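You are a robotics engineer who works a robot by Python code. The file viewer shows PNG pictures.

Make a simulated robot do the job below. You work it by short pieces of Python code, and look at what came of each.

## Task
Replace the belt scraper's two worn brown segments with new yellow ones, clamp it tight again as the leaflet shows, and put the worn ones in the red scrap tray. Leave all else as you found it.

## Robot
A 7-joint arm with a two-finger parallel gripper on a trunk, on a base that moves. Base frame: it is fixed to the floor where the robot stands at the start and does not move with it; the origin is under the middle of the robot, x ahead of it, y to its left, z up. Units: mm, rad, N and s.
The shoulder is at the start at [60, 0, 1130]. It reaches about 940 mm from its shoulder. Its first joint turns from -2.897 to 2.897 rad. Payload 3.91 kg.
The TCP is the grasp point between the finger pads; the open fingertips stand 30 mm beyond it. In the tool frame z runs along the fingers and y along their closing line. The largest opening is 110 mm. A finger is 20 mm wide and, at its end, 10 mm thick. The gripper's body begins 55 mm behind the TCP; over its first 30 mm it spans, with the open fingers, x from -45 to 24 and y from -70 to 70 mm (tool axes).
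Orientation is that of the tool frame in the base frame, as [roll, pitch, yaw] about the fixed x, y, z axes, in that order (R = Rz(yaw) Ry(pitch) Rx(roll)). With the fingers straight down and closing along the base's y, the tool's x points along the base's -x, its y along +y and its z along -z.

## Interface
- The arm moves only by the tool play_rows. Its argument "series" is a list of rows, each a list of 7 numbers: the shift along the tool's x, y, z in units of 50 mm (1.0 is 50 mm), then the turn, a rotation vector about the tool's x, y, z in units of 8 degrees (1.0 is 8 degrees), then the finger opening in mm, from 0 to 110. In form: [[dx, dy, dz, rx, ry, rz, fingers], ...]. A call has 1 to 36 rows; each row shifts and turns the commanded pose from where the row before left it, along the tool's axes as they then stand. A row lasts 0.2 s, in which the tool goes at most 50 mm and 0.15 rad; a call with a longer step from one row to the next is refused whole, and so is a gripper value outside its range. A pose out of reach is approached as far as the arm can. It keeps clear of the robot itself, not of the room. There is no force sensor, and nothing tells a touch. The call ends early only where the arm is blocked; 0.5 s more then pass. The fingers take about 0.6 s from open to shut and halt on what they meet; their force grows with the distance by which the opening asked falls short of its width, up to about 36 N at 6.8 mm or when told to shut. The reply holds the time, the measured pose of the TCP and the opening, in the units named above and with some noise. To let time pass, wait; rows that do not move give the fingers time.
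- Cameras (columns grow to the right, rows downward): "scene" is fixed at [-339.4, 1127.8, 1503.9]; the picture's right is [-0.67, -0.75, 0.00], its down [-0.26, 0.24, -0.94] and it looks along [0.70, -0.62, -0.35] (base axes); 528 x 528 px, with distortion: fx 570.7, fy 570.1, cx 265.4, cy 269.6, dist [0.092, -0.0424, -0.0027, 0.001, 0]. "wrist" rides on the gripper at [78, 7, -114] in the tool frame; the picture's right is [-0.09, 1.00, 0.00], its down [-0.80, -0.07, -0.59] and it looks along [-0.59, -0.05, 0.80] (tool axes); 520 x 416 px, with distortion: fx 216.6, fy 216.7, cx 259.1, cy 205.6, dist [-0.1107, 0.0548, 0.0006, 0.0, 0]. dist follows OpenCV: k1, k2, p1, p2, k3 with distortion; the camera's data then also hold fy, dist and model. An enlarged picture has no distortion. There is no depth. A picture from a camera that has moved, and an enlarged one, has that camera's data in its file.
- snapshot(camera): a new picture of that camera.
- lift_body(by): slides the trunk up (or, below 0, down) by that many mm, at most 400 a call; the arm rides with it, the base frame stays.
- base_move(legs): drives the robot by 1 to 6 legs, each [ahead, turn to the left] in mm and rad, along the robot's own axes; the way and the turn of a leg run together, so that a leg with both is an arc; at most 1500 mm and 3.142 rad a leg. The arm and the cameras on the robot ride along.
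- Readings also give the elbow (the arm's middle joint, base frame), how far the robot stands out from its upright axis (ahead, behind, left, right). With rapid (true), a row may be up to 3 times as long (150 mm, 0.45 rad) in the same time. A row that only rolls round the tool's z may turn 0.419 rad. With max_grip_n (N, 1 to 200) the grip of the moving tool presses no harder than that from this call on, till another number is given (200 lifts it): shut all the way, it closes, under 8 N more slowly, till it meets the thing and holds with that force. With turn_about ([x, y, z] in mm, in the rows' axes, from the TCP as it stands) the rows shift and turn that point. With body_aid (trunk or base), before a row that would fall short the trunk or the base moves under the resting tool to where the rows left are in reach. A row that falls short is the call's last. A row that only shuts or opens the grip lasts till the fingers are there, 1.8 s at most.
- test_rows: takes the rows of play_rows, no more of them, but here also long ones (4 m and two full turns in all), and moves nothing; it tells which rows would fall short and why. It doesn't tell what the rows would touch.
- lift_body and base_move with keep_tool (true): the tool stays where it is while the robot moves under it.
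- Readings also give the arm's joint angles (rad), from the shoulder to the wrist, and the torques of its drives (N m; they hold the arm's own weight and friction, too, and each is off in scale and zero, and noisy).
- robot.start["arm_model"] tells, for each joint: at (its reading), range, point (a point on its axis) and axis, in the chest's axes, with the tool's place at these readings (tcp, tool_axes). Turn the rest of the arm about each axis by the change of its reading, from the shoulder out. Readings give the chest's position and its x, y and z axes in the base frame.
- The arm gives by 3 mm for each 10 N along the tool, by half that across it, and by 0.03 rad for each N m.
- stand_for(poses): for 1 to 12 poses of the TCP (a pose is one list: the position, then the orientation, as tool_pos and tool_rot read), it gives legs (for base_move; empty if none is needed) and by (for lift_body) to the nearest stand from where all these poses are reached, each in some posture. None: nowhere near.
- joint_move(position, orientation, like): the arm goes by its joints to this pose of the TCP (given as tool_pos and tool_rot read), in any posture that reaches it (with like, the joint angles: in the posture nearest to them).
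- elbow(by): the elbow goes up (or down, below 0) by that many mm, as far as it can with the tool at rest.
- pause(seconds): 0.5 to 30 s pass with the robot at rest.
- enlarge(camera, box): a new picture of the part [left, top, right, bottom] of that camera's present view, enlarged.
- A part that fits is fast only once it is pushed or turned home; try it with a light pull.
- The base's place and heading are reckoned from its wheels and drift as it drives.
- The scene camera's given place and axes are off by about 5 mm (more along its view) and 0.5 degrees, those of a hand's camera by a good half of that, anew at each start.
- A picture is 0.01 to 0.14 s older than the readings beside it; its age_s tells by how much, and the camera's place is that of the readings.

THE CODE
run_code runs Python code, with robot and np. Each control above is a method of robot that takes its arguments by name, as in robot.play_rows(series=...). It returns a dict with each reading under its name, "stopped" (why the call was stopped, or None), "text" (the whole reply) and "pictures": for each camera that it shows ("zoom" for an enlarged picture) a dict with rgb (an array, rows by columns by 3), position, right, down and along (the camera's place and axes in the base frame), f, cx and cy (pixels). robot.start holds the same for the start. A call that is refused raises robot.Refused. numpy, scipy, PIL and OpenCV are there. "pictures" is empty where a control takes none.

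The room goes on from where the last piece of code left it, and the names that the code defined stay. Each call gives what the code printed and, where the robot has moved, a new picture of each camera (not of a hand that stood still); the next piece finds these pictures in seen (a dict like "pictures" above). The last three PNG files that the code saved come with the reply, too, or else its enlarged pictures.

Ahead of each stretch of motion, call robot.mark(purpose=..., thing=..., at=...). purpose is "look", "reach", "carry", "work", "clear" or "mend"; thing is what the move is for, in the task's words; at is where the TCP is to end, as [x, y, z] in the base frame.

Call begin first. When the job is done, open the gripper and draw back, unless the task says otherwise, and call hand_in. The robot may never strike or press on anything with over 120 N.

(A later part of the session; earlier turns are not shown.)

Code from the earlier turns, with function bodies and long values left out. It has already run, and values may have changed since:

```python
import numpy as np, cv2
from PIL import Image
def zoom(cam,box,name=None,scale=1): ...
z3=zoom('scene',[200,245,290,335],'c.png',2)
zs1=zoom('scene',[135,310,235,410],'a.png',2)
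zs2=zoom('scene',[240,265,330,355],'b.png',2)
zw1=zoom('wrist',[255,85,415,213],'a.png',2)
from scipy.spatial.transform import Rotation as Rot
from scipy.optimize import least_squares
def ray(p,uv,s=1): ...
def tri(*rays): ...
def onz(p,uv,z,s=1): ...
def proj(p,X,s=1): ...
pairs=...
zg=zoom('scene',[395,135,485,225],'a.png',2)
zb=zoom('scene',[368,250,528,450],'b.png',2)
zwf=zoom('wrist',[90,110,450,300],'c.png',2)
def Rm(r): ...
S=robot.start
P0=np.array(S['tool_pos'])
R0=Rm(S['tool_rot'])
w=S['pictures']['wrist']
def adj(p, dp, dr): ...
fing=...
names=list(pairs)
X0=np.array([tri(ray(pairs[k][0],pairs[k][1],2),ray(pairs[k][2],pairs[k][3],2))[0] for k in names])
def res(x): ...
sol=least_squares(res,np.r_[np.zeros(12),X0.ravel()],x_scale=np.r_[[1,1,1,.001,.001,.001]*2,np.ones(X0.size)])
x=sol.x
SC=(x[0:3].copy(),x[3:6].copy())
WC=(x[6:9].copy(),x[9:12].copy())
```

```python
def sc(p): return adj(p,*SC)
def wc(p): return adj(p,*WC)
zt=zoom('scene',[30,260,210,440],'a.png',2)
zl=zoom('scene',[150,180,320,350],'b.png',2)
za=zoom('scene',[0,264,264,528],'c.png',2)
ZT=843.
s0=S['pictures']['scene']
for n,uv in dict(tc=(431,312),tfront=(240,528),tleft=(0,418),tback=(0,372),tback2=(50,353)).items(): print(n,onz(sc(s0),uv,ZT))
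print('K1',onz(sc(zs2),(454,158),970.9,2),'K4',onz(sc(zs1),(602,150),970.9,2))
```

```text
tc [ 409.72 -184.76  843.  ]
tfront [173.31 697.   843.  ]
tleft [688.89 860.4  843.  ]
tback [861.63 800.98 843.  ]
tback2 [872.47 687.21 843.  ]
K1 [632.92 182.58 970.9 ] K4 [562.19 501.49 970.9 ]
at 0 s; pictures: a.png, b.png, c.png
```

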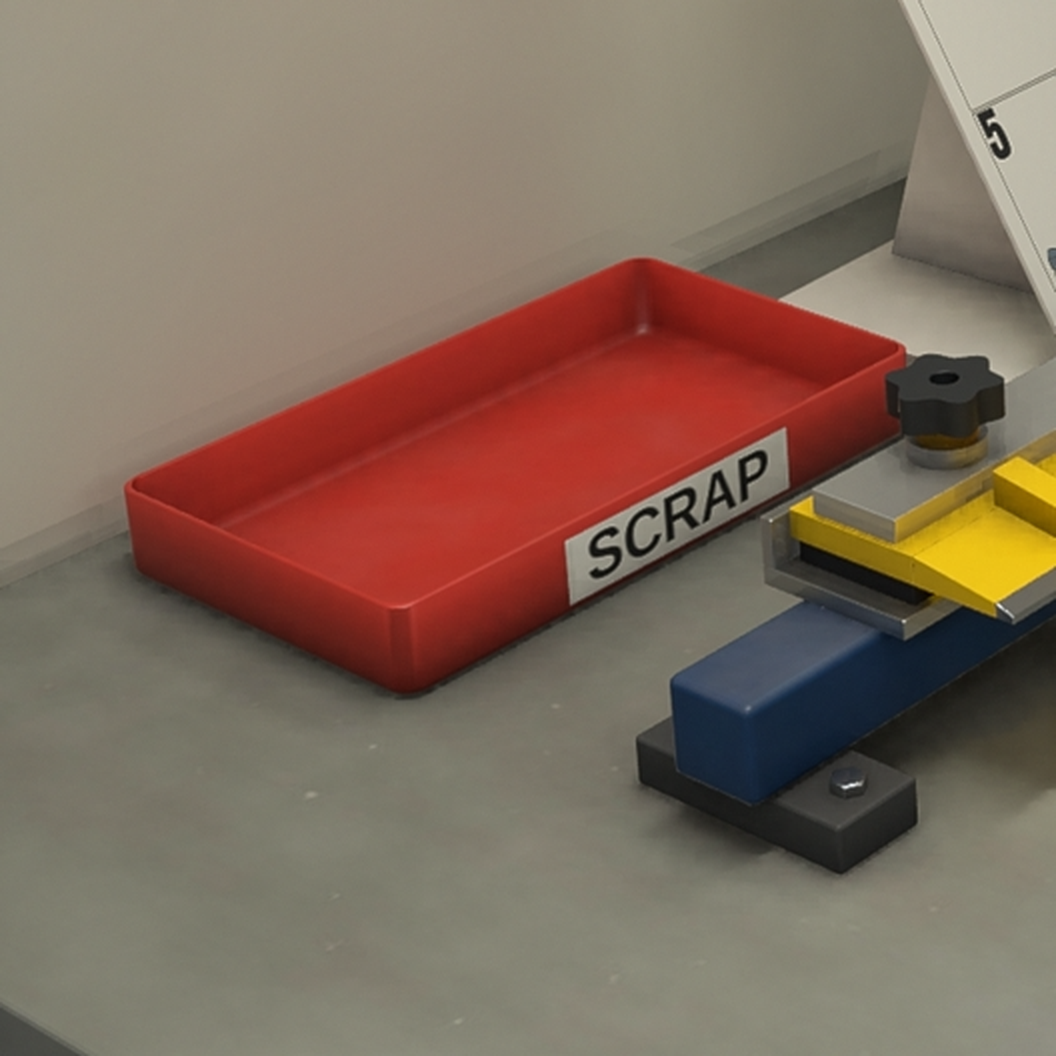

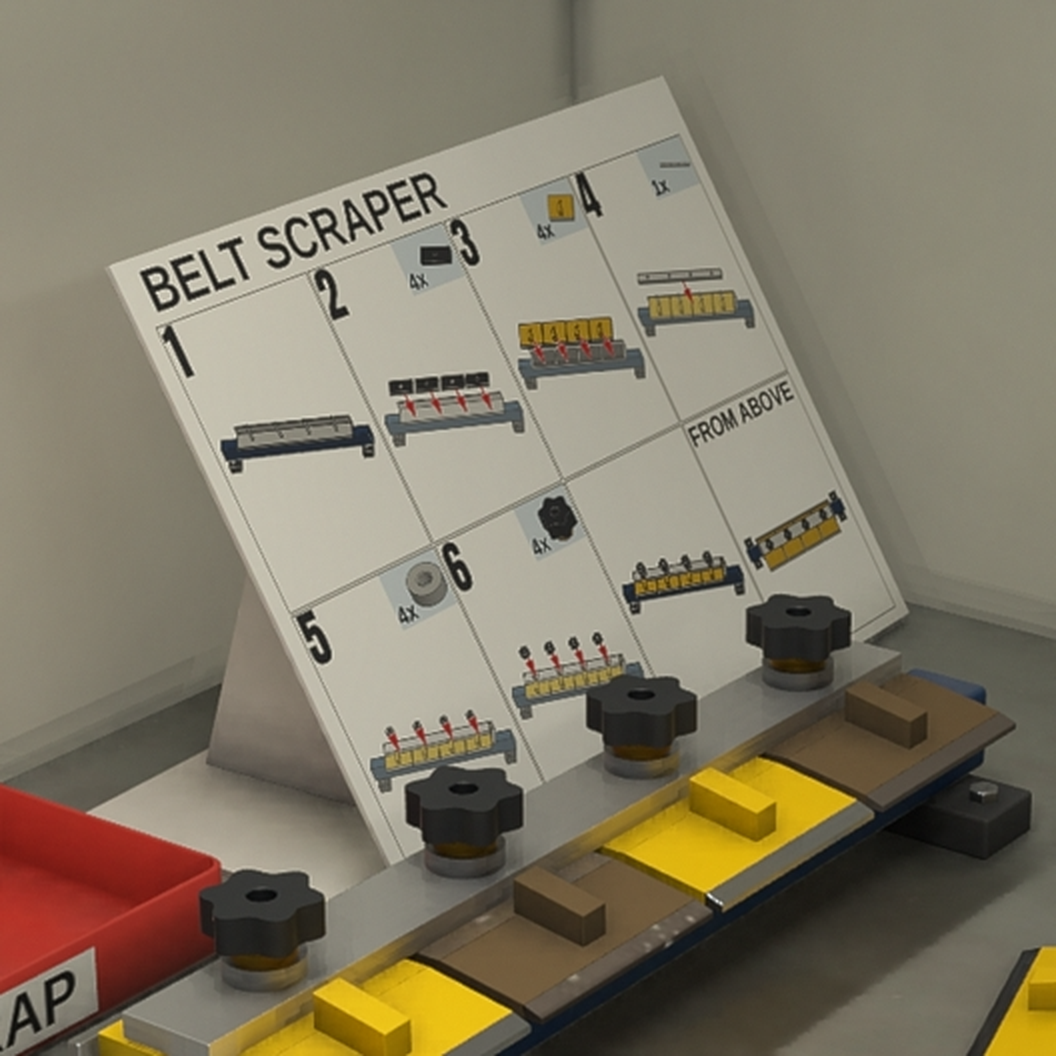

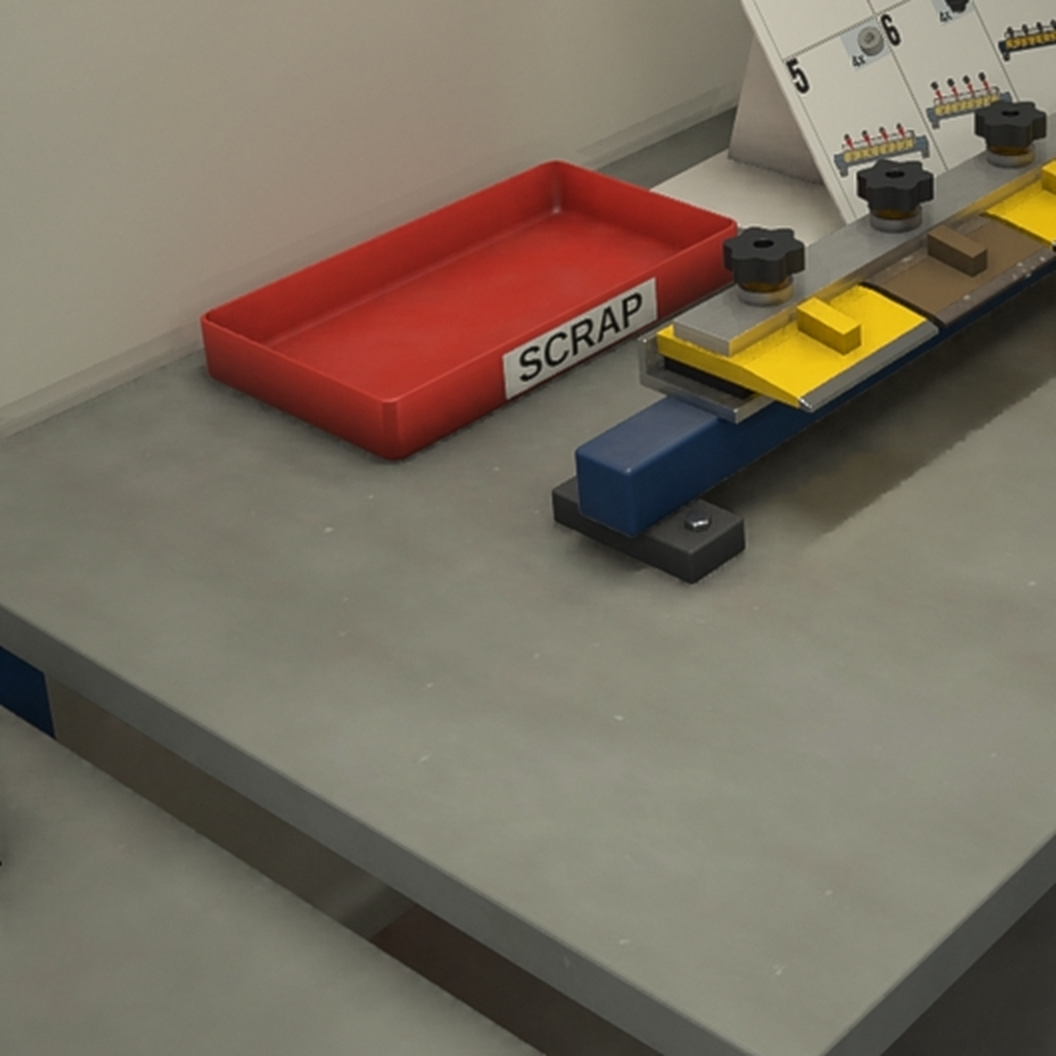

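```python
K1=onz(sc(zs2),(454,158),970.9,2);K4=onz(sc(zs1),(602,150),970.9,2)
ev=(K4-K1)/np.linalg.norm(K4-K1);eu=np.array([ev[1],-ev[0],0]);ez=np.array([0,0,1.])
C0=(K1+K4)/2;C0[2]=0
print('axis',ev,np.degrees(np.arctan2(eu[1],eu[0])),np.linalg.norm(K4-K1)/3,C0)
def loc(X): X=np.array(X)-C0; return np.array([X@eu,X@ev,X[2]])
def onplane(p,uv,n,X0,s=2):
    o,d=ray(p,uv,s);return o+d*((np.array(X0)-o)@n)/(d@n)
def vert(p,uvb,uvt,zb,s=2):
    B=onz(p,uvb,zb,s);o,d=ray(p,uvt,s);t=((B-o)[:2]@d[:2])/(d[:2]@d[:2]);return B,(o+t*d)[2]
B,h=vert(sc(zt),(402,695),(400,606),ZT);print('tray near corner',B,loc(B),h)
for uv in[(400,608),(125,488),(640,258),(907,348)]:X=onz(sc(zt),uv,h,2);print(' tray',X,loc(X))
for n,uv in dict(tc=(431,312),tfront=(240,528),tleft=(0,418),tback=(0,372),tback2=(50,353)).items(): print(n,loc(onz(sc(s0),uv,ZT)))
print('tfront',onz(sc(za),(830,1050),ZT,2),'tleft',onz(sc(za),(0,602),ZT,2),onz(sc(za),(760,1054),ZT,2))
X=onz(sc(zl),(908,612),ZT+8,2);print('leaflet low right',X,loc(X))
LB=X
print('foot corner',loc(onz(sc(zl),(207,763),ZT+3,2)),loc(onz(sc(zl),(353,803),ZT+3,2)),loc(onz(sc(zl),(90,812),ZT+3,2)))
# leaflet as a rectangle
def rl(q):
    yaw,tilt,W,H=q;a=np.array([-np.sin(yaw),np.cos(yaw),0]);b=np.array([np.cos(yaw)*np.sin(tilt),np.sin(yaw)*np.sin(tilt),np.cos(tilt)])
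    TR=LB+H*b;TL=TR+W*a
    pr=proj(sc(zl),[TR,TL,TL-0.8*H*b],2)
    e=np.array([396-108,860-266.]);e/=np.linalg.norm(e)
    return np.r_[pr[0]-(662,76),pr[1]-(108,266),np.cross(e,pr[2]-(108,266))],TR,TL,LB+W*a
q=least_squares(lambda q:rl(q)[0],[0.2,0.5,300,250]);print(q.x,q.cost);print([ (X,loc(X)) for X in rl(q.x)[1:]])
# stack at the near end
p=sc(zs1)
for n,uv in dict(knobL=(496,160),knobR=(711,165),holeL=(575,150),holeR=(629,150)).items():print(n,loc(onz(p,uv,970.9,2)))
for n,uv in dict(ktop=(602,150),washer_c=(607,275)).items():pass
for zz in (930,935,940):
    print(zz,[loc(onz(p,uv,zz,2)) for uv in[(366,349),(514,403)]],loc(onz(sc(zs2),(649,238),zz,2)))
```

```text
axis [-0.22  0.98  0.  ] 12.50368036905228 108.88858374659982 [597.55 342.03   0.  ]
tray near corner [694.08 656.97 843.  ] [162.42 286.57 843.  ] 879.959706759574
 tray [691.68 655.29 879.96] [159.71 285.45 879.96]
 tray [847.19 691.63 879.96] [319.4  287.26 879.96]
 tray [907.35 426.73 879.96] [320.79  15.61 879.96]
 tray [750.55 390.32 879.96] [159.82  14.02 879.96]
tc [-297.43 -473.63  843.  ]
tfront [-337.33  438.4   843.  ]
tleft [201.4  486.29 843.  ]
tback [357.18 390.88 843.  ]
tback2 [343.12 277.47 843.  ]
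tfront [207.2  730.45 843.  ] tleft [700.88 858.87 843.  ] [222.96 750.96 843.  ]
leaflet low right [814.77 -69.64 851.  ] [ 122.94 -448.94  851.  ]
foot corner [ 286.16 -111.57  846.  ] [ 204.43 -117.62  846.  ] [291.3  -42.02 846.  ]
[  0.27   0.53 410.43 294.73] 9.159515216681811
[(array([ 958.83,  -29.47, 1104.96]), array([ 272.27, -440.91, 1104.96])), (array([ 848.57,  365.87, 1104.96]), array([ 250.22,  -31.07, 1104.96])), (array([704.51, 325.7 , 851.  ]), array([100.89, -39.11, 851.  ]))]
knobL [ 13.9  179.09 970.9 ]
knobR [-21.9  155.63 970.9 ]
holeL [  4.33 166.5  970.9 ]
holeR [ -4.33 160.16 970.9 ]
930 [array([ 34.7 , 197.08, 930.  ]), array([ -4.54, 196.28, 930.  ])] [  -6.01 -235.15  930.  ]
935 [array([ 27.9 , 203.78, 935.  ]), array([-11.01, 202.99, 935.  ])] [ -12.46 -224.69  935.  ]
940 [array([ 21.09, 210.47, 940.  ]), array([-17.47, 209.69, 940.  ])] [ -18.91 -214.24  940.  ]
at 0 s; pictures: none, as the robot has not moved
```

```python
zwb=zoom('wrist',[160,0,360,160],'a.png',2)
zwc=zoom('wrist',[340,0,520,144],'b.png',2)
zu=zoom('scene',[250,300,528,528],'c.png',2)
def pose(X,yaw,lean=0):
    # yaw: heading of the tool's -x ; fingers down
    R=Rot.from_euler('z',yaw).as_matrix()@Rot.from_euler('y',-lean).as_matrix()@np.diag([-1.,1,-1])
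    return np.array(X,float),R
def pl(X,R): return list(map(float,X))+list(map(float,Rot.from_matrix(R).as_euler('xyz')))
def W(u,v,z): return C0+u*eu+v*ev+np.array([0,0,z])
YAW=np.arctan2(eu[1],eu[0])
ps=[pl(*pose(W(0,163,1040),YAW)),pl(*pose(W(0,-163,1040),YAW)),pl(*pose(W(-160,-301,880),YAW+np.pi)),pl(*pose(W(-200,200,880),YAW))]
print(robot.stand_for(poses=ps)['text'])
print(robot.stand_for(poses=ps+[pl(*pose(W(200,80,890),YAW)),pl(*pose(W(200,200,890),YAW))])['text'])
```

```text
legs: [[0.0, 1.107], [167.7, 0.0], [0.0, -1.107]]
by: 0.0
legs: [[0.0, 0.785], [318.2, 0.0], [0.0, -1.047]]
by: 0.0
at 0 s; pictures: scene, wrist, a.png, b.png, c.png
```

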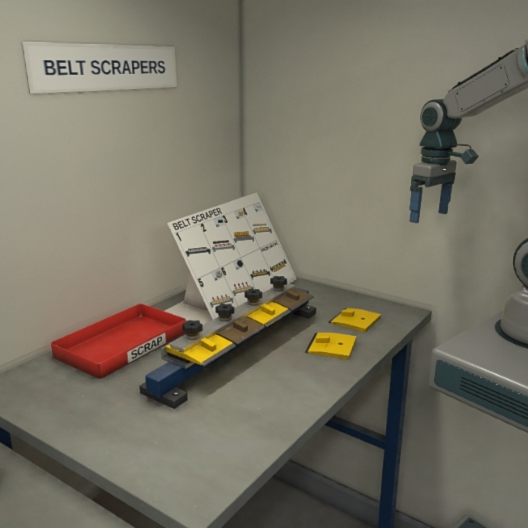

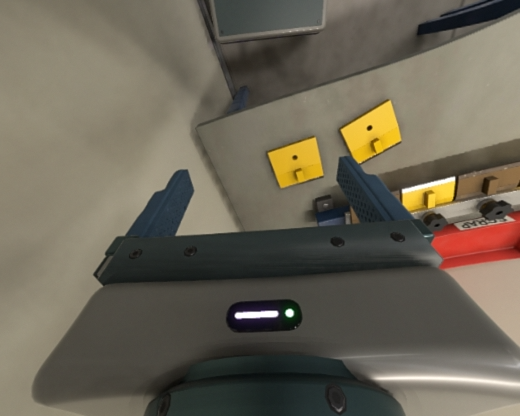

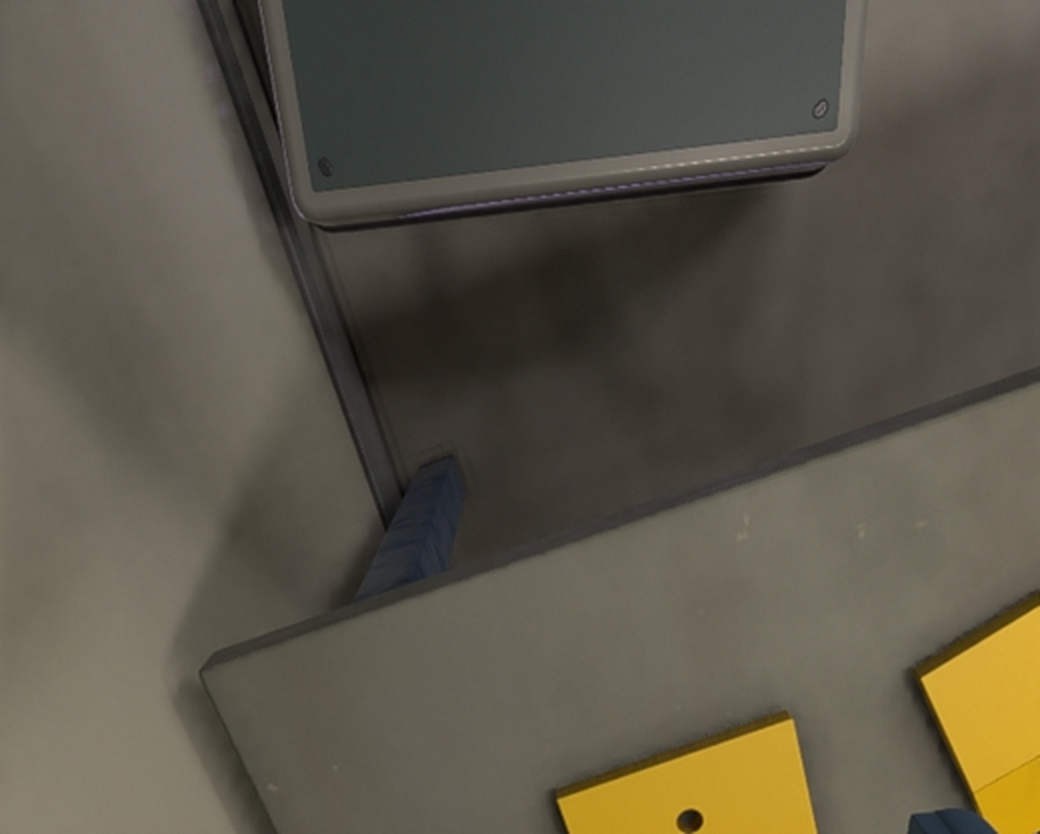

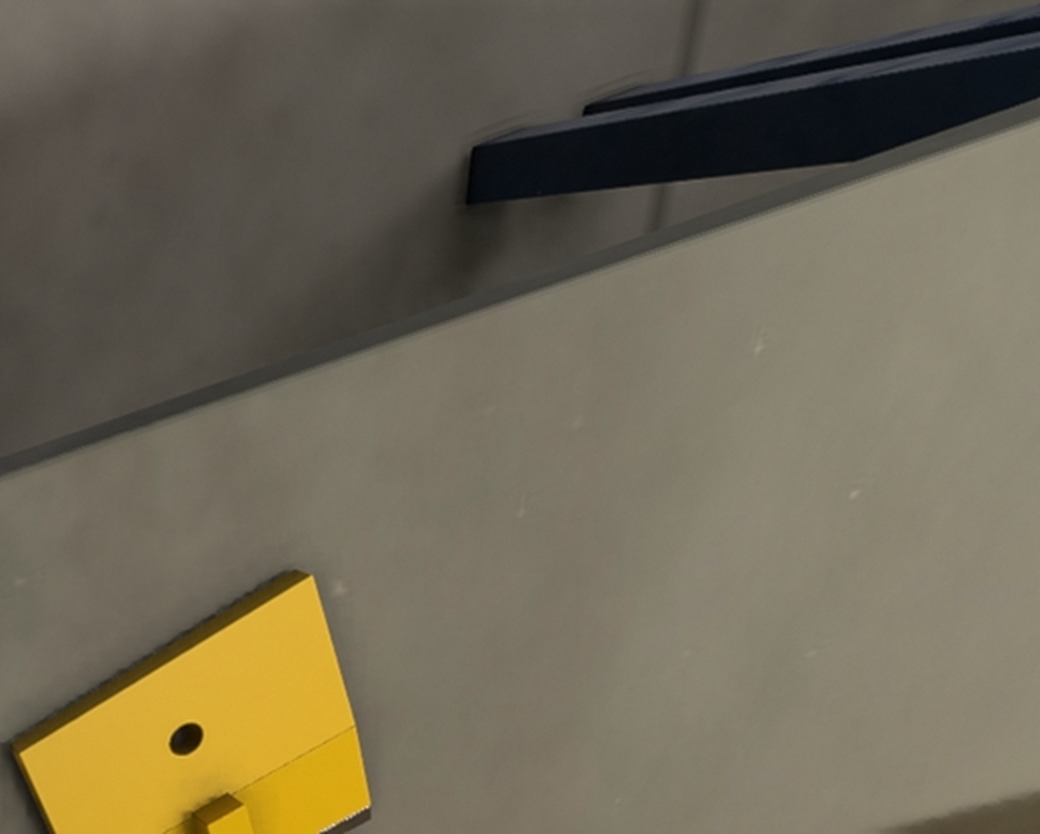

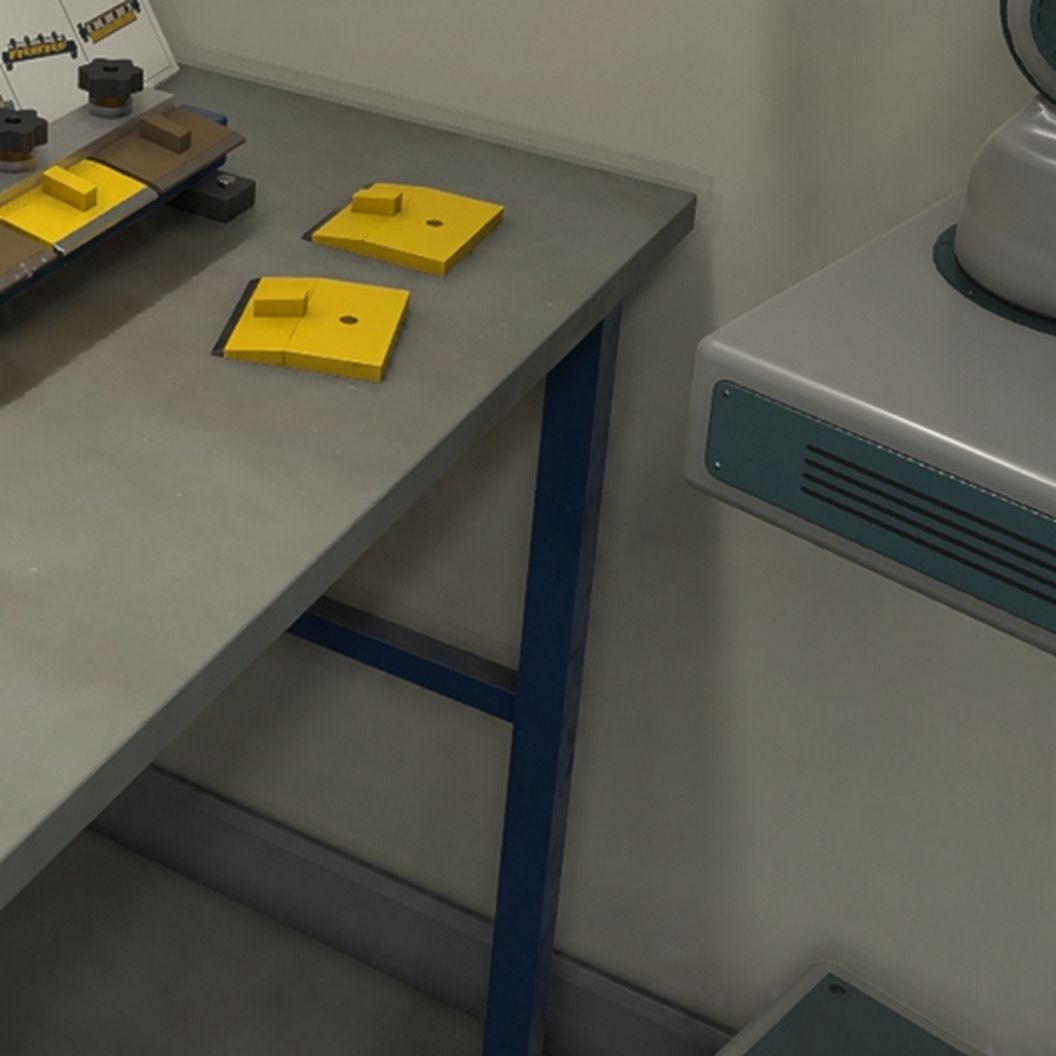

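```python
p=wc(zwb)
for n,uv in dict(sk1=(232,10),sk2=(335,290),sk3=(398,478),leg1=(420,470),leg2=(455,457)).items():print(n,onz(p,uv,0,2))
for n,uv in dict(l1=(472,150),l2=(468,203),l3=(587,107)).items():print(n,onz(wc(zwc),uv,0,2))
print('base corner',tri(ray(p,(318,212),2),ray(sc(zu),(828,968),2)),'screw',tri(ray(p,(325,167),2),ray(sc(zu),(837,990),2)))
zb_=tri(ray(p,(325,167),2),ray(sc(zu),(837,990),2))[0][2]
print([onz(p,uv,zb_,2) for uv in[(300,215),(855,150),(820,108)]])
for uv in[(158,768),(480,922),(735,1030)]:print('skirt top',[onz(sc(zu),uv,z,2) for z in(80,100)])
print('skirt bottom',[onz(sc(zu),uv,0,2) for uv in[(90,828),(480,1030)]])
print('chest',[onz(sc(zu),uv,970,2) for uv in[(703,342),(955,197),(1055,485)]])
B=onz(sc(zu),(703,342),970,2);print(vert(sc(zu),(703,342),(692,485),970))
print('table edge',onz(wc(zwc),(0,474),ZT,2),onz(wc(zwc),(1035,118),ZT,2))
```

```text
sk1 [  83.48 -279.45    0.  ]
sk2 [ 287.11 -227.45    0.  ]
sk3 [ 455.33 -190.97    0.  ]
leg1 [ 449.9  -166.17    0.  ]
leg2 [ 441.1  -127.08    0.  ]
l1 [255.49 708.24   0.  ]
l2 [290.34 717.39   0.  ]
l3 [236.38 792.08   0.  ]
base corner (array([ 234.94, -198.22,  258.82]), [5.66, 5.66]) screw (array([ 214.2 , -185.  ,  259.98]), [0.44, 0.44])
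[array([ 240.49, -209.28,  259.98]), array([240.1 , 208.63, 259.98]), array([214.3 , 180.85, 259.98])]
skirt top [array([ 884.59, -142.27,   80.  ]), array([ 867.38, -124.49,  100.  ])]
skirt top [array([ 547.66, -210.59,   80.  ]), array([ 535.19, -191.86,  100.  ])]
skirt top [array([ 328.34, -270.01,   80.  ]), array([ 318.95, -250.44,  100.  ])]
skirt bottom [array([934.6 , -99.95,   0.  ]), array([ 516.56, -179.99,    0.  ])]
chest [array([166.1 , 214.85, 970.  ]), array([165.96, -48.83, 970.  ]), array([-13.16, 212.58, 970.  ])]
(array([166.1 , 214.85, 970.  ]), np.float64(887.2193133798557))
table edge [349.67  87.17 843.  ] [287.72 367.4  843.  ]
at 0 s; pictures: none, as the robot has not moved
```

```python
def drive(legs,st=(0,0,0),n=40):
    x,y,h=st;out=[]
    for a,t in legs:
        for i in range(n):
            x+=a/n*np.cos(h+t/n/2);y+=a/n*np.sin(h+t/n/2);h+=t/n;out.append((x,y,h))
    return np.array(out)
goal=W(-540,60,0);print(goal)
body=np.array([(250,210),(250,-210),(-250,210),(-250,-210),(100,258),(-100,258),(100,-258),(-100,-258)])
chest=np.array([(166,215),(166,-215)])
def clear(path):
    w=[];c=[];l=[]
    for x,y,h in path:
        R=np.array([[np.cos(h),-np.sin(h)],[np.sin(h),np.cos(h)]])
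        B=body@R.T+(x,y);w.append(((B-(287,-227))@ev[:2]).min())
        c.append((((chest@R.T+(x,y))-C0[:2])@eu[:2]).max())
        l.append(min(np.linalg.norm(B-q,axis=1).min() for q in[(425,-130),(255,700)]))
    return np.round([min(w),max(c),min(l)],1)
for a1 in (40,60,80,100):
    f=lambda q:[(a1,q[0]),(q[1],0),(0,YAW-q[0])]
    s=least_squares(lambda q:drive(f(q))[-1][:2]-goal[:2],[1.3,200]);print(np.round(f(s.x),3).tolist(),clear(drive(f(s.x))))
for a1 in (80,120,160):
    f=lambda q:[(0,0.35),(a1,q[0]-0.35),(q[1],0),(0,YAW-q[0])]
    s=least_squares(lambda q:drive(f(q))[-1][:2]-goal[:2],[1.3,200]);print(np.round(f(s.x),3).tolist(),clear(drive(f(s.x))))
```

```text
[ 57.37 283.7    0.  ]
[[40.0, 1.455], [261.116, 0.0], [0.0, -1.237]] [ -34.2 -268.4  108.4]
[[60.0, 1.5], [247.145, 0.0], [0.0, -1.282]] [ -30.7 -268.4  104.2]
[[80.0, 1.547], [233.291, 0.0], [0.0, -1.328]] [ -27.7 -268.4  100.5]
[[100.0, 1.595], [219.547, 0.0], [0.0, -1.377]] [ -25.  -268.4   96.7]
[[0.0, 0.35], [80.0, 1.165], [223.357, 0.0], [0.0, -1.297]] [ -22.5 -268.4  114.6]
[[0.0, 0.35], [120.0, 1.25], [190.788, 0.0], [0.0, -1.382]] [ -16.2 -268.4  113. ]
[[0.0, 0.35], [160.0, 1.346], [158.425, 0.0], [0.0, -1.478]] [ -11.5 -268.4  111.7]
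at 0 s; pictures: none, as the robot has not moved
```

```python
from scipy.optimize import minimize
goal=W(-570,70,0)
def f(q): return [(0,q[0]),(q[1]*100,q[2]),(q[3]*100,q[4]),(q[5]*100,0),(0,YAW-q[0]-q[2]-q[4])]
def clr(path):
    w=[]
    for x,y,h in path:
        R=np.array([[np.cos(h),-np.sin(h)],[np.sin(h),np.cos(h)]])
        w.append(((body@R.T+(x,y)-(287,-227))@ev[:2]).min())
    return np.array(w)
for m in (10,15,20):
    s=minimize(lambda q:q[0]+q[2]+q[4]+0.3*(q[1]+q[3]+q[5]),[0.4,1.2,0.4,0.6,1.0,2],method='SLSQP',bounds=[(0,1),(0,4),(0,2),(0,4),(0,2),(0,5)],
      constraints=[dict(type='eq',fun=lambda q:(drive(f(q),n=15)[-1][:2]-goal[:2])/100),dict(type='ineq',fun=lambda q:(clr(drive(f(q),n=15))[5:]-m)/10)])
    print(m,np.round(f(s.x),3).tolist(),clear(drive(f(s.x))))
print(loc([0,0,0]),clr([(0,0,0)]))
zz=zoom('wrist',[185,0,265,64],'a.png',2)
```

```text
10 [[0.0, 0.442], [128.87, 0.399], [0.0, 1.08], [223.917, 0.0], [0.0, -1.702]] [   9.8 -269.1   56.5]
15 [[0.0, 0.334], [160.497, 0.513], [0.0, 1.214], [225.073, 0.0], [0.0, -1.843]] [  10.6 -238.    39.4]
20 [[0.0, 0.389], [134.147, 0.402], [42.901, 1.05], [208.829, 0.0], [0.0, -1.622]] [  10.6 -250.4   60.7]
[-657.43 -204.55    0.  ] [10.22]
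at 0 s; pictures: a.png
```

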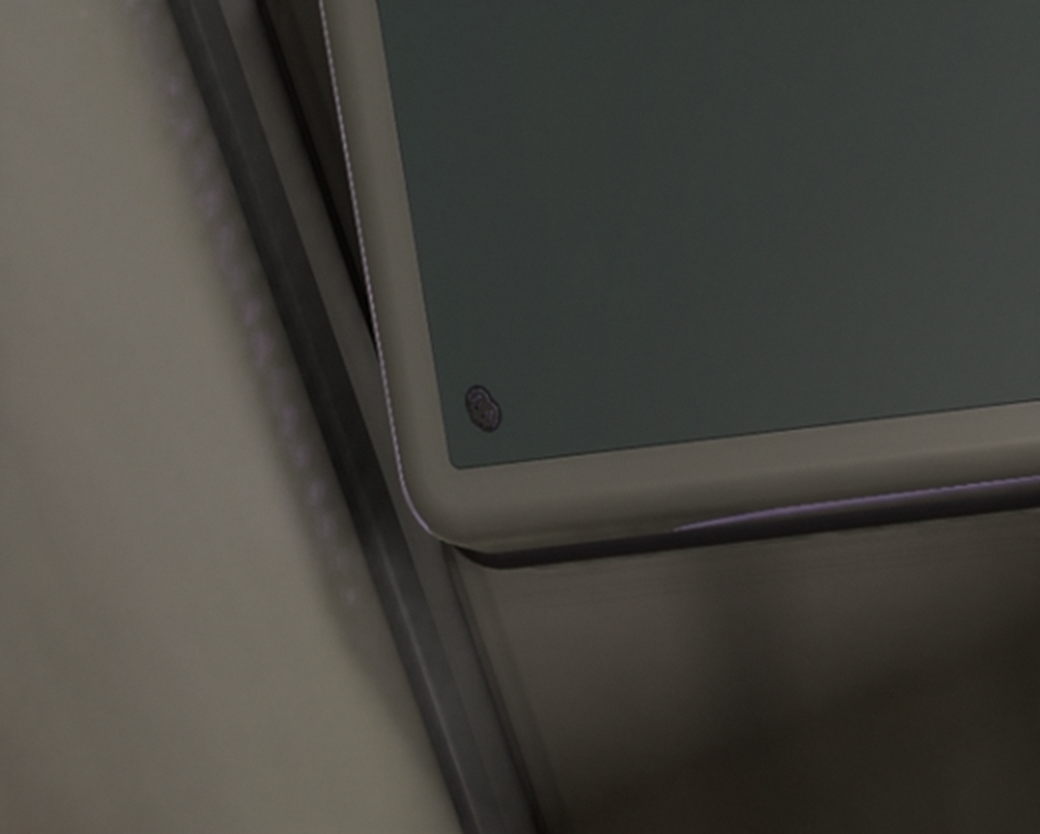

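```python
goal=W(-570,55,0)
g=lambda q:[(0,0.38),(135,0.40),(40,q[0]),(q[1],0),(0,YAW-0.78-q[0])]
s=least_squares(lambda q:drive(g(q))[-1][:2]-goal[:2],[1.0,200]);legs=np.round(g(s.x),3).tolist();print(legs,clear(drive(legs)))
robot.mark(purpose='reach',thing='belt scraper',at=W(-200,2,1173).round(0).tolist())
r=robot.base_move(legs=legs);print(r['text'])
```

```text
[[0.0, 0.38], [135.0, 0.4], [40.0, 1.291], [184.506, 0.0], [0.0, -1.852]] [  10.2 -251.8   56.3]
time: 11.4
tool_pos: [399.1, 295.8, 1172.9]
tool_rot: [-3.141, 0.0, -2.936]
gripper_width: 110.2
joint angles: [0.04, -0.127, -0.122, 2.194, -0.017, 1.073, -0.154]
joint torques: [0.29, -6.66, 0.86, -7.33, 0.04, -0.08, -0.08]
elbow: [69.0, 278.8, 1509.4]
trunk travel left (down, up): [-575.0, 35.0]
robot x, y, heading: [25.3, 272.9, 0.207]
stands out: [418.0, 258.0, 258.0, 258.0]
chest position: [24.3, 274.5, 1129.5]
chest axes: [[0.979, 0.2041, 0.0001], [-0.2041, 0.979, 0.0], [-0.0001, 0.0, 1.0]]
at 11 s; pictures: scene, wrist
```

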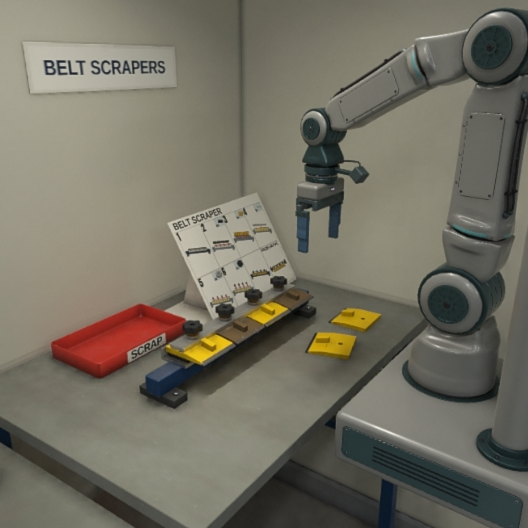

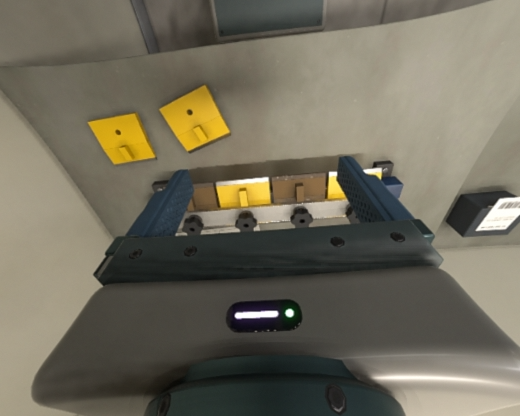

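```python
import pickle
def CR(p):
    C=np.stack([p['right'],p['down'],p['along']],1).astype(float);U,_,Vt=np.linalg.svd(C);return U@Vt
Rt0=np.array(S['chest axes']).T@np.array(S['arm_model']['tool_axes']).T
U,_,Vt=np.linalg.svd(Rt0);Rt0=U@Vt
RCT=Rt0.T@CR(S['pictures']['wrist']);PCT=np.array([78,7,-114.])
def toolpose(p):
    R=CR(p)@RCT.T;return np.array(p['position'])-R@PCT,R
print(toolpose(S['pictures']['wrist']))
for i in range(3):
    r=robot.snapshot(camera='wrist');P,R=toolpose(r['pictures']['wrist']);print(P,Rot.from_matrix(R).as_euler('xyz')*1000,r.get('tool_pos'),r.get('tool_rot'))
v1a=zoom('wrist',[75,70,245,190],'a.png',2)
v1b=zoom('wrist',[175,165,275,245],'b.png',2)
v1c=zoom('wrist',[265,155,405,245],'c.png',2)
v1g=zoom('scene',[275,170,365,260])
Image.fromarray(v1g['rgb']).resize((1056,1056),Image.LANCZOS).save('/tmp/g.png')
```

```text
(array([ 370.29,  -54.11, 1172.39]), array([[-1.,  0., -0.],
       [ 0.,  1.,  0.],
       [ 0., -0., -1.]]))
[ 399.15  296.34 1173.97] [ 3139.07     1.17 -2935.28] None None
[ 399.15  296.34 1173.97] [ 3139.07     1.17 -2935.28] None None
[ 399.15  296.34 1173.97] [ 3139.07     1.17 -2935.28] None None
at 11 s; pictures: b.png, c.png, g.png
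```

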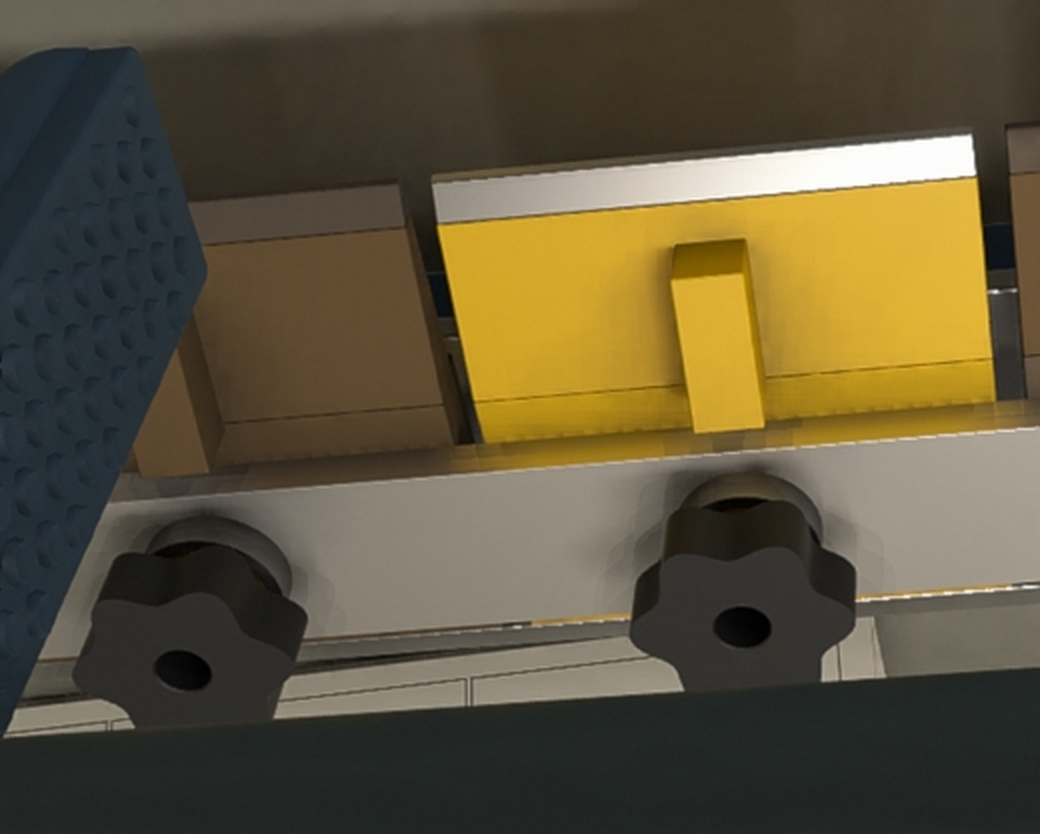

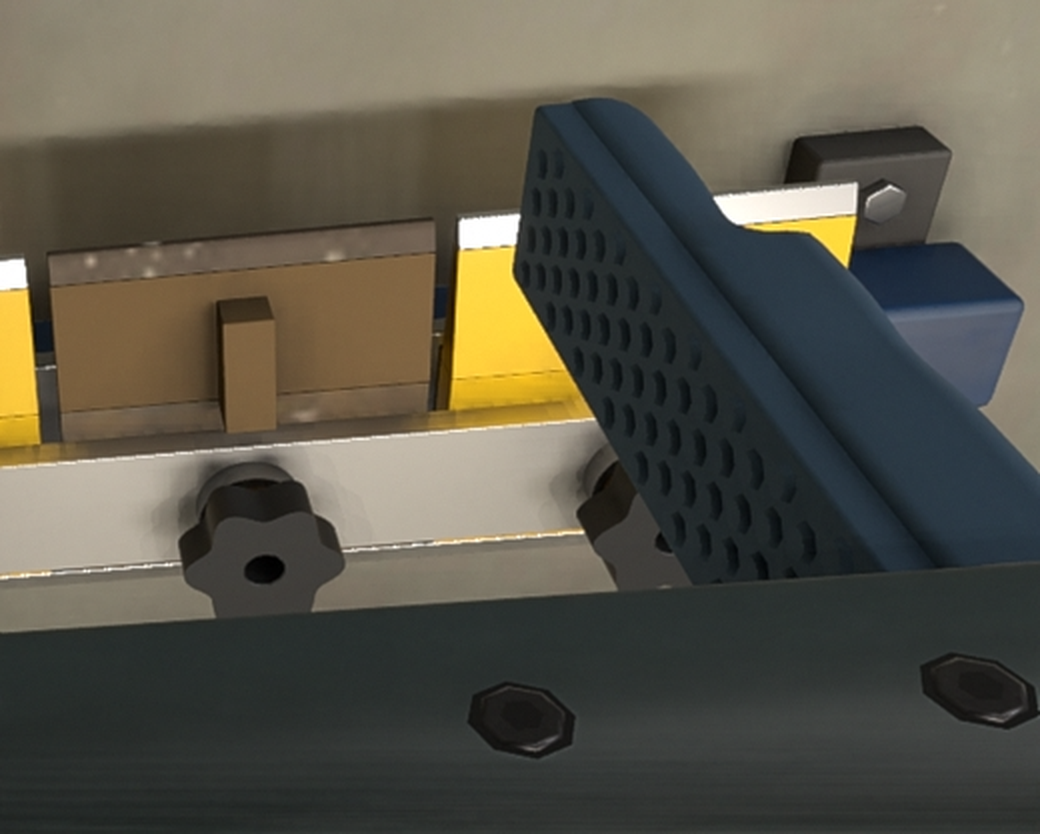

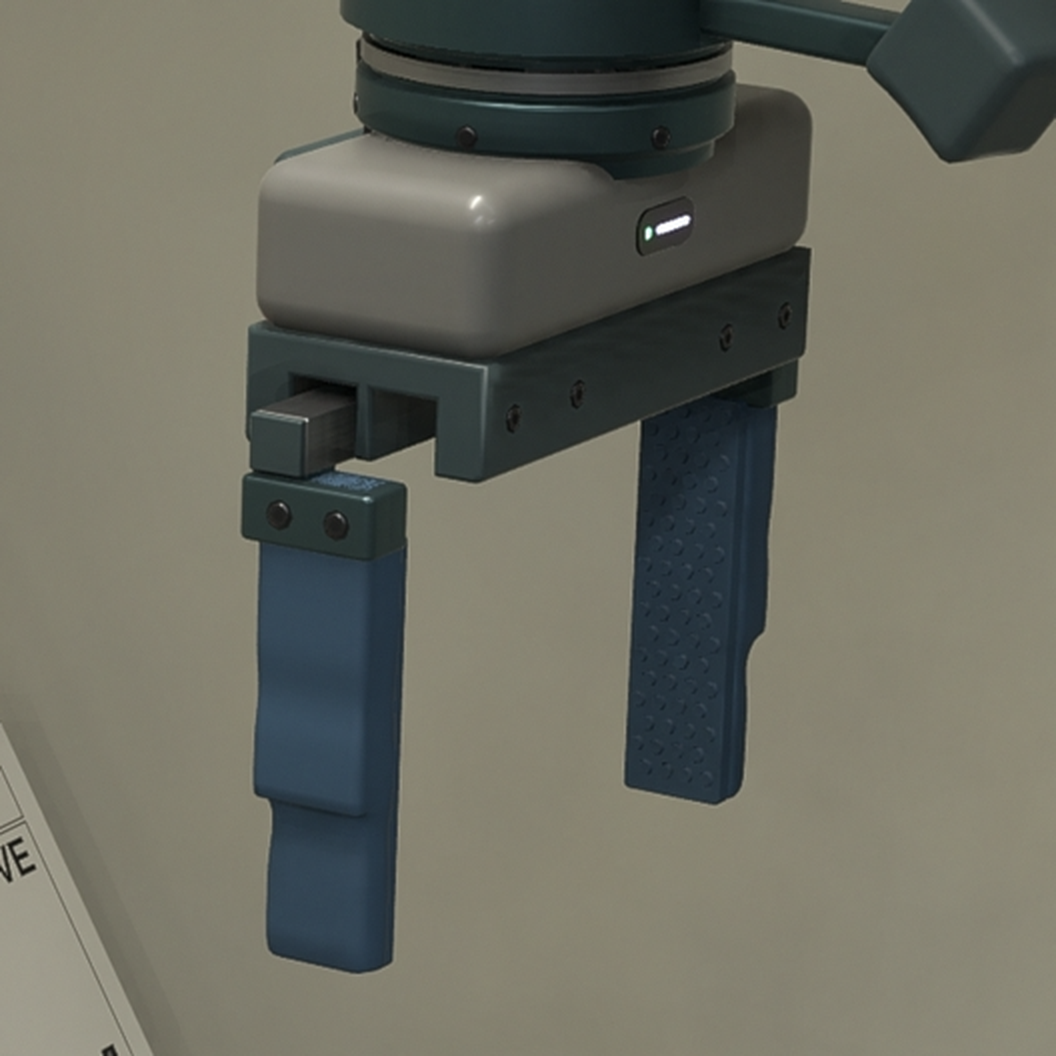

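View /tmp/g.png

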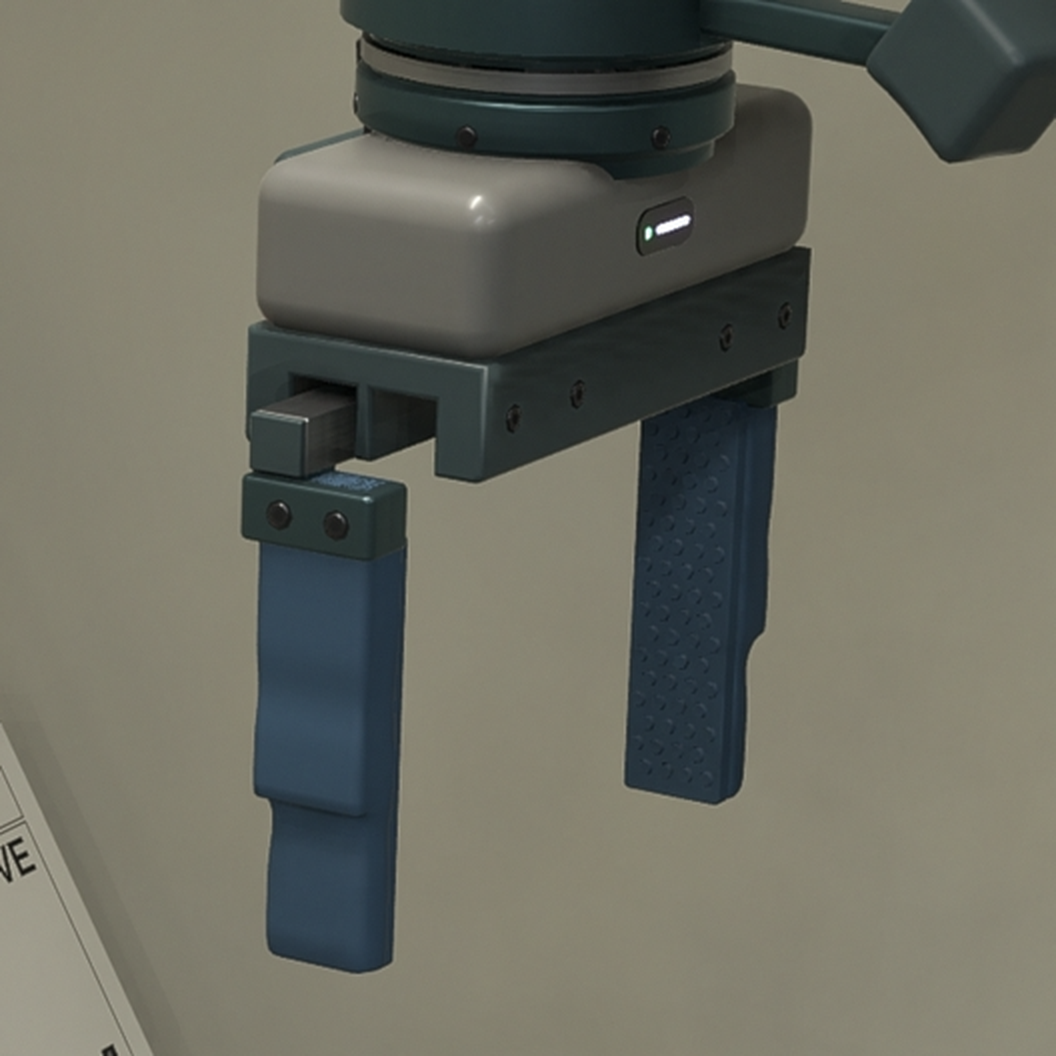

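```python
def show(p,name,scale=2,pts=None,lines=None):
    im=np.array(Image.fromarray(p['rgb']).resize((int(p['rgb'].shape[1]*scale),int(p['rgb'].shape[0]*scale)),Image.LANCZOS))
    if pts is not None:
        for uv in pts:
            u,v=int(round(uv[0])),int(round(uv[1]));cv2.line(im,(u-7,v),(u+7,v),(0,255,0),1);cv2.line(im,(u,v-7),(u,v+7),(0,255,0),1)
    if lines is not None:
        for L in lines: cv2.polylines(im,[np.round(np.array(L)*16).astype(np.int32)],True,(0,255,255),1,cv2.LINE_AA,4)
    Image.fromarray(im).save(name)
show(v1a,'a.png')
print(seen['wrist']['position'],v1a['position'])
```

```text
[ 321.3  286.9 1287.9] [ 321.3  286.9 1287.9]
at 11 s; pictures: a.png
```

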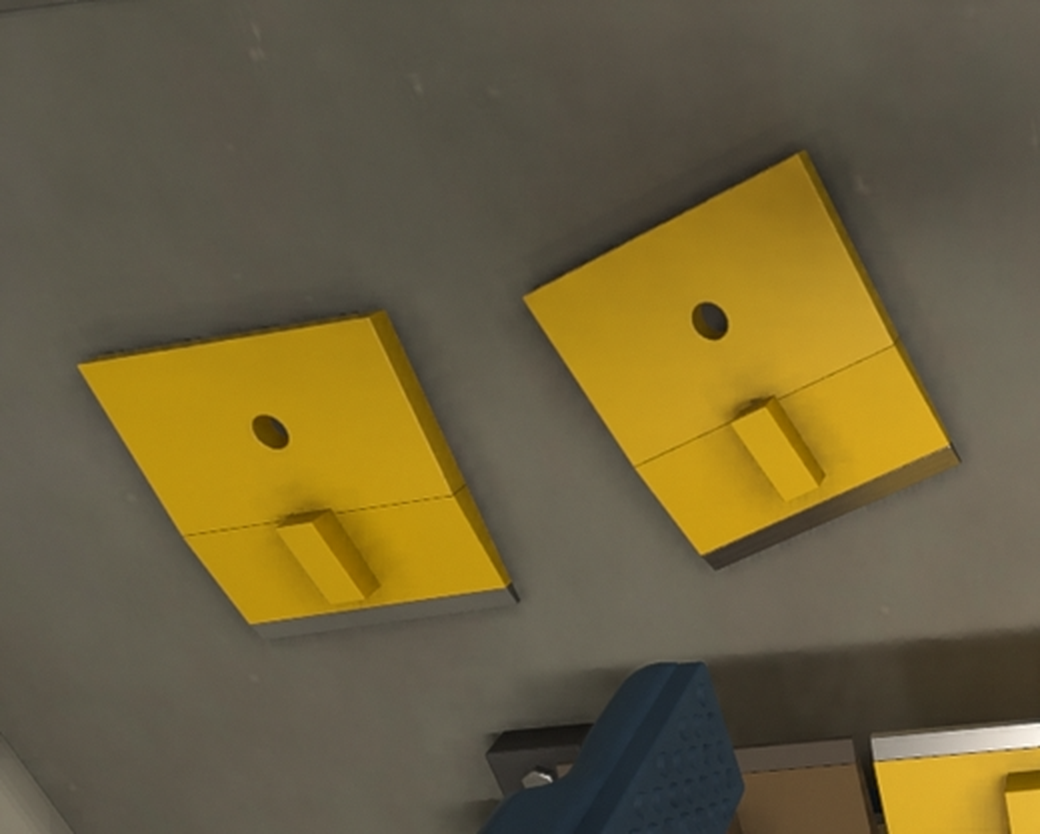

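```python
OBS=[]   # (pic, view, name, uv, sigma)   view 's' = scene
TOBS=[]  # (pic, 's'|'w', view, toolpoint, uv, sigma)
VIEW={'v0':S['pictures']['wrist'],'v1':v1a}
def ob(p,view,sig=1.5,**kw):
    for k,uv in kw.items(): OBS.append((p,view,k,np.array(uv,float),sig))
for k,(a,u,b,v) in pairs.items():
    ob(a,'s',1.5,**{k:u});ob(b,'v0',1.5,**{k:v})
ob(zs2,'s',K1=(454,158));ob(zs1,'s',K4=(602,150),bolt2=(431,868))
ob(v1a,'v1',Ahole=(270.5,432),Bhole=(710,321),Ac1=(369,318),Ac2=(79,366),Bc1=(798,154),Bc2=(524,298))
ob(v1b,'v1',K1=(182.5,670),K2=(742,627));ob(v1c,'v1',K3=(264,569),bolt2=(883,205))
for t,p,u,c in fing: TOBS.append((p,c,'v0',np.array(t,float),np.array(u,float),4 if c=='s' else 2))
for t,u in [((10,-55,30),(721,803)),((-10,-55,30),(625,785)),((10,55,30),(392,965))]: TOBS.append((v1g,'s','v1',np.array(t,float),np.array(u,float),4))
SAMEZ=[('Ahole','Bhole','Ac1','Ac2','Bc1','Bc2'),('K1','K2','K3','K4'),('bolt','bolt2')]
PTS={}
def moved(p,T):
    R,t=T;q=dict(p);q['position']=R@np.array(p['position'])+t
    for k in('right','down','along'):q[k]=R@np.array(p[k])
    return q
def viewT(v,d):
    P,_=toolpose(VIEW[v]);R=Rot.from_rotvec(d[3:]).as_matrix();return R,P+d[:3]-R@P
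VD={}
def bundle(verbose=True):
    global SC,WC
    vs=list(VIEW);ns=sorted({o[2] for o in OBS})
    for n in ns:
        if n not in PTS:
            rs=[ray(sc(o[0]) if o[1]=='s' else wc(o[0]),o[3],2) for o in OBS if o[2]==n];PTS[n]=tri(*rs)[0]
    def unpack(x):
        return (x[0:3],x[3:6]),(x[6:9],x[9:12]),dict(zip(vs,x[12:12+6*len(vs)].reshape(-1,6))),dict(zip(ns,x[12+6*len(vs):].reshape(-1,3)))
    def rf(x,tag=None):
        s,w,vd,X=unpack(x);r=[x[0:3]/[10,10,12],x[3:6]/0.012,x[6:9]/3,x[9:12]/0.005];T={v:viewT(v,vd[v]) for v in vs}
        for v in vs: r.append(vd[v]/([20,20,.5,.002,.002,.03] if v=='v0' else [.4,.4,.4,.002,.002,.002]))
        for p,v,n,uv,sg in OBS:
            q=adj(p,*s) if v=='s' else moved(adj(p,*w),T[v]);e=proj(q,X[n],2)[0]-uv;r.append(e/sg)
            if tag is not None: tag.append((v,n,e))
        for p,c,v,t,uv,sg in TOBS:
            P,R=toolpose(VIEW[v]);Y=P+R@t
            e=(proj(adj(p,*s),T[v][0]@Y+T[v][1],2) if c=='s' else proj(adj(p,*w),Y,2))[0]-uv;r.append(e/sg)
            if tag is not None: tag.append((c+v,str(t),e))
        for g in SAMEZ:
            g=[n for n in g if n in X];z=np.array([X[n][2] for n in g]);r.append((z-z.mean())/0.1)
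        return np.concatenate(r)
    x0=np.r_[SC[0],SC[1],WC[0],WC[1],np.concatenate([VD.get(v,np.zeros(6)) for v in vs]),np.concatenate([PTS[n] for n in ns])]
    sol=least_squares(rf,x0,x_scale=np.r_[[1,1,1,.001,.001,.001]*(2+len(vs)),np.ones(3*len(ns))])
    SC,WC,vd,X=unpack(sol.x);VD.update(vd);PTS.update(X)
    sd=unpack(np.sqrt(np.diag(np.linalg.inv(sol.jac.T@sol.jac))))
    if verbose:
        print('cost',round(sol.cost,1),'SC',SC[0],np.degrees(SC[1]),'WC',WC[0],np.degrees(WC[1]),'sd',sd[1][0],np.degrees(sd[1][1]))
        for v in vs:print(v,vd[v][:3],vd[v][3:]*1000)
        for n in ns:print(n,X[n],sd[3][n])
        tag=[];rf(sol.x,tag);print([(v,n,e.round(1).tolist()) for v,n,e in tag if np.abs(e).max()>3])
bundle()
```

```text
cost 11.2 SC [8.35 1.73 3.06] [ 0.2   0.58 -0.16] WC [-3.18  0.2   2.48] [-0.26  0.07  0.06] sd [0.48 0.66 0.66] [0.21 0.14 0.14]
v0 [-2.39  4.85  0.52] [ 1.39 -1.19  0.24]
v1 [ 0.01  0.01 -0.33] [-1.55  0.31 -0.12]
Ac1 [447.15  55.66 856.63] [1.51 1.58 1.89]
Ac2 [473.35 -42.59 856.64] [1.78 2.04 1.89]
Ahole [488.48  13.92 856.64] [1.72 1.76 1.9 ]
Bc1 [384.56 194.3  856.64] [1.21 1.03 1.89]
Bc2 [435.08 105.83 856.63] [1.4  1.35 1.89]
Bhole [435.19 164.5  856.64] [1.33 1.11 1.89]
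K1 [628.88 186.63 972.84] [1.87 1.17 1.66]
K2 [605.27 292.45 972.83] [1.64 0.91 1.66]
K3 [581.53 398.08 972.84] [1.56 1.01 1.66]
K4 [558.3  503.54 972.84] [1.78 1.4  1.66]
bolt [614.35  87.49 869.09] [2.02 1.49 2.12]
bolt2 [503.62 586.86 869.12] [1.72 1.68 2.12]
tcorner [ 410.02 -184.09  844.95] [2.26 2.98 2.29]
[]
at 11 s; pictures: none, as the robot has not moved
```

```python
def setframe():
    global C0,eu,ev,YAW,KN
    KN=np.array([PTS['K%d'%i] for i in(1,2,3,4)]);C0=KN.mean(0);C0[2]=0
    d=np.linalg.svd(KN[:,:2]-C0[:2])[2][0];d*=np.sign(d[1]);ev=np.array([d[0],d[1],0]);eu=np.array([ev[1],-ev[0],0]);YAW=np.arctan2(eu[1],eu[0])
    print(C0,np.degrees(YAW),[loc(k) for k in KN])
setframe()
def cam(p,v=None):
    if np.allclose(p['position'],s0['position']): return sc(p)
    q=wc(p)
    return moved(q,viewT(v,VD[v])) if v else q
def rect(q,c,half=30,ppm=8,grid=10,gain=1.0):
    # top view: up = +u, left = +v ; c = (u,v,z)
    n=int(2*half*ppm);a=(np.arange(n)-n/2+0.5)/ppm
    V,U=np.meshgrid(-a,-a);X=C0+(c[0]+U.ravel())[:,None]*eu+(c[1]+V.ravel())[:,None]*ev+np.array([0,0,c[2]])
    uv=proj(q,X).astype(np.float32);im=cv2.remap(q['rgb'],uv[:,0].reshape(n,n),uv[:,1].reshape(n,n),cv2.INTER_CUBIC)
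    if gain!=1: im=(255*(im/255.)**(1/gain)).astype(np.uint8)
    if grid:
        for g in np.arange(-(half//grid)*grid,half+.1,grid):
            for h in np.arange(-(half//grid)*grid,half+.1,grid):
                x,y=int(n/2+g*ppm),int(n/2+h*ppm);cv2.drawMarker(im,(x,y),(0,255,0) if (g or h) else (255,0,0),cv2.MARKER_CROSS,7,1)
    return im
def mosaic(ims,name,cols=3):
    h=max(i.shape[0] for i in ims);w=max(i.shape[1] for i in ims);rows=-(-len(ims)//cols);M=np.zeros((rows*(h+4),cols*(w+4),3),np.uint8)
    for k,i in enumerate(ims):M[k//cols*(h+4):k//cols*(h+4)+i.shape[0],k%cols*(w+4):k%cols*(w+4)+i.shape[1]]=i
    Image.fromarray(M).save(name)
mosaic([rect(cam(p,v),loc(KN[i]),gain=1.8,ppm=6) for p,v,i in[(v1b,'v1',0),(v1b,'v1',1),(v1c,'v1',2),(zs2,None,0),(z3,None,2),(zs1,None,3)]],'a.png')
```

```text
[593.49 345.18   0.  ] 12.56732925762406 [array([   0.04, -162.45,  972.84]), array([  0.02, -54.02, 972.83]), array([ -0.16,  54.24, 972.84]), array([  0.1 , 162.23, 972.84])]
at 11 s; pictures: a.png
```

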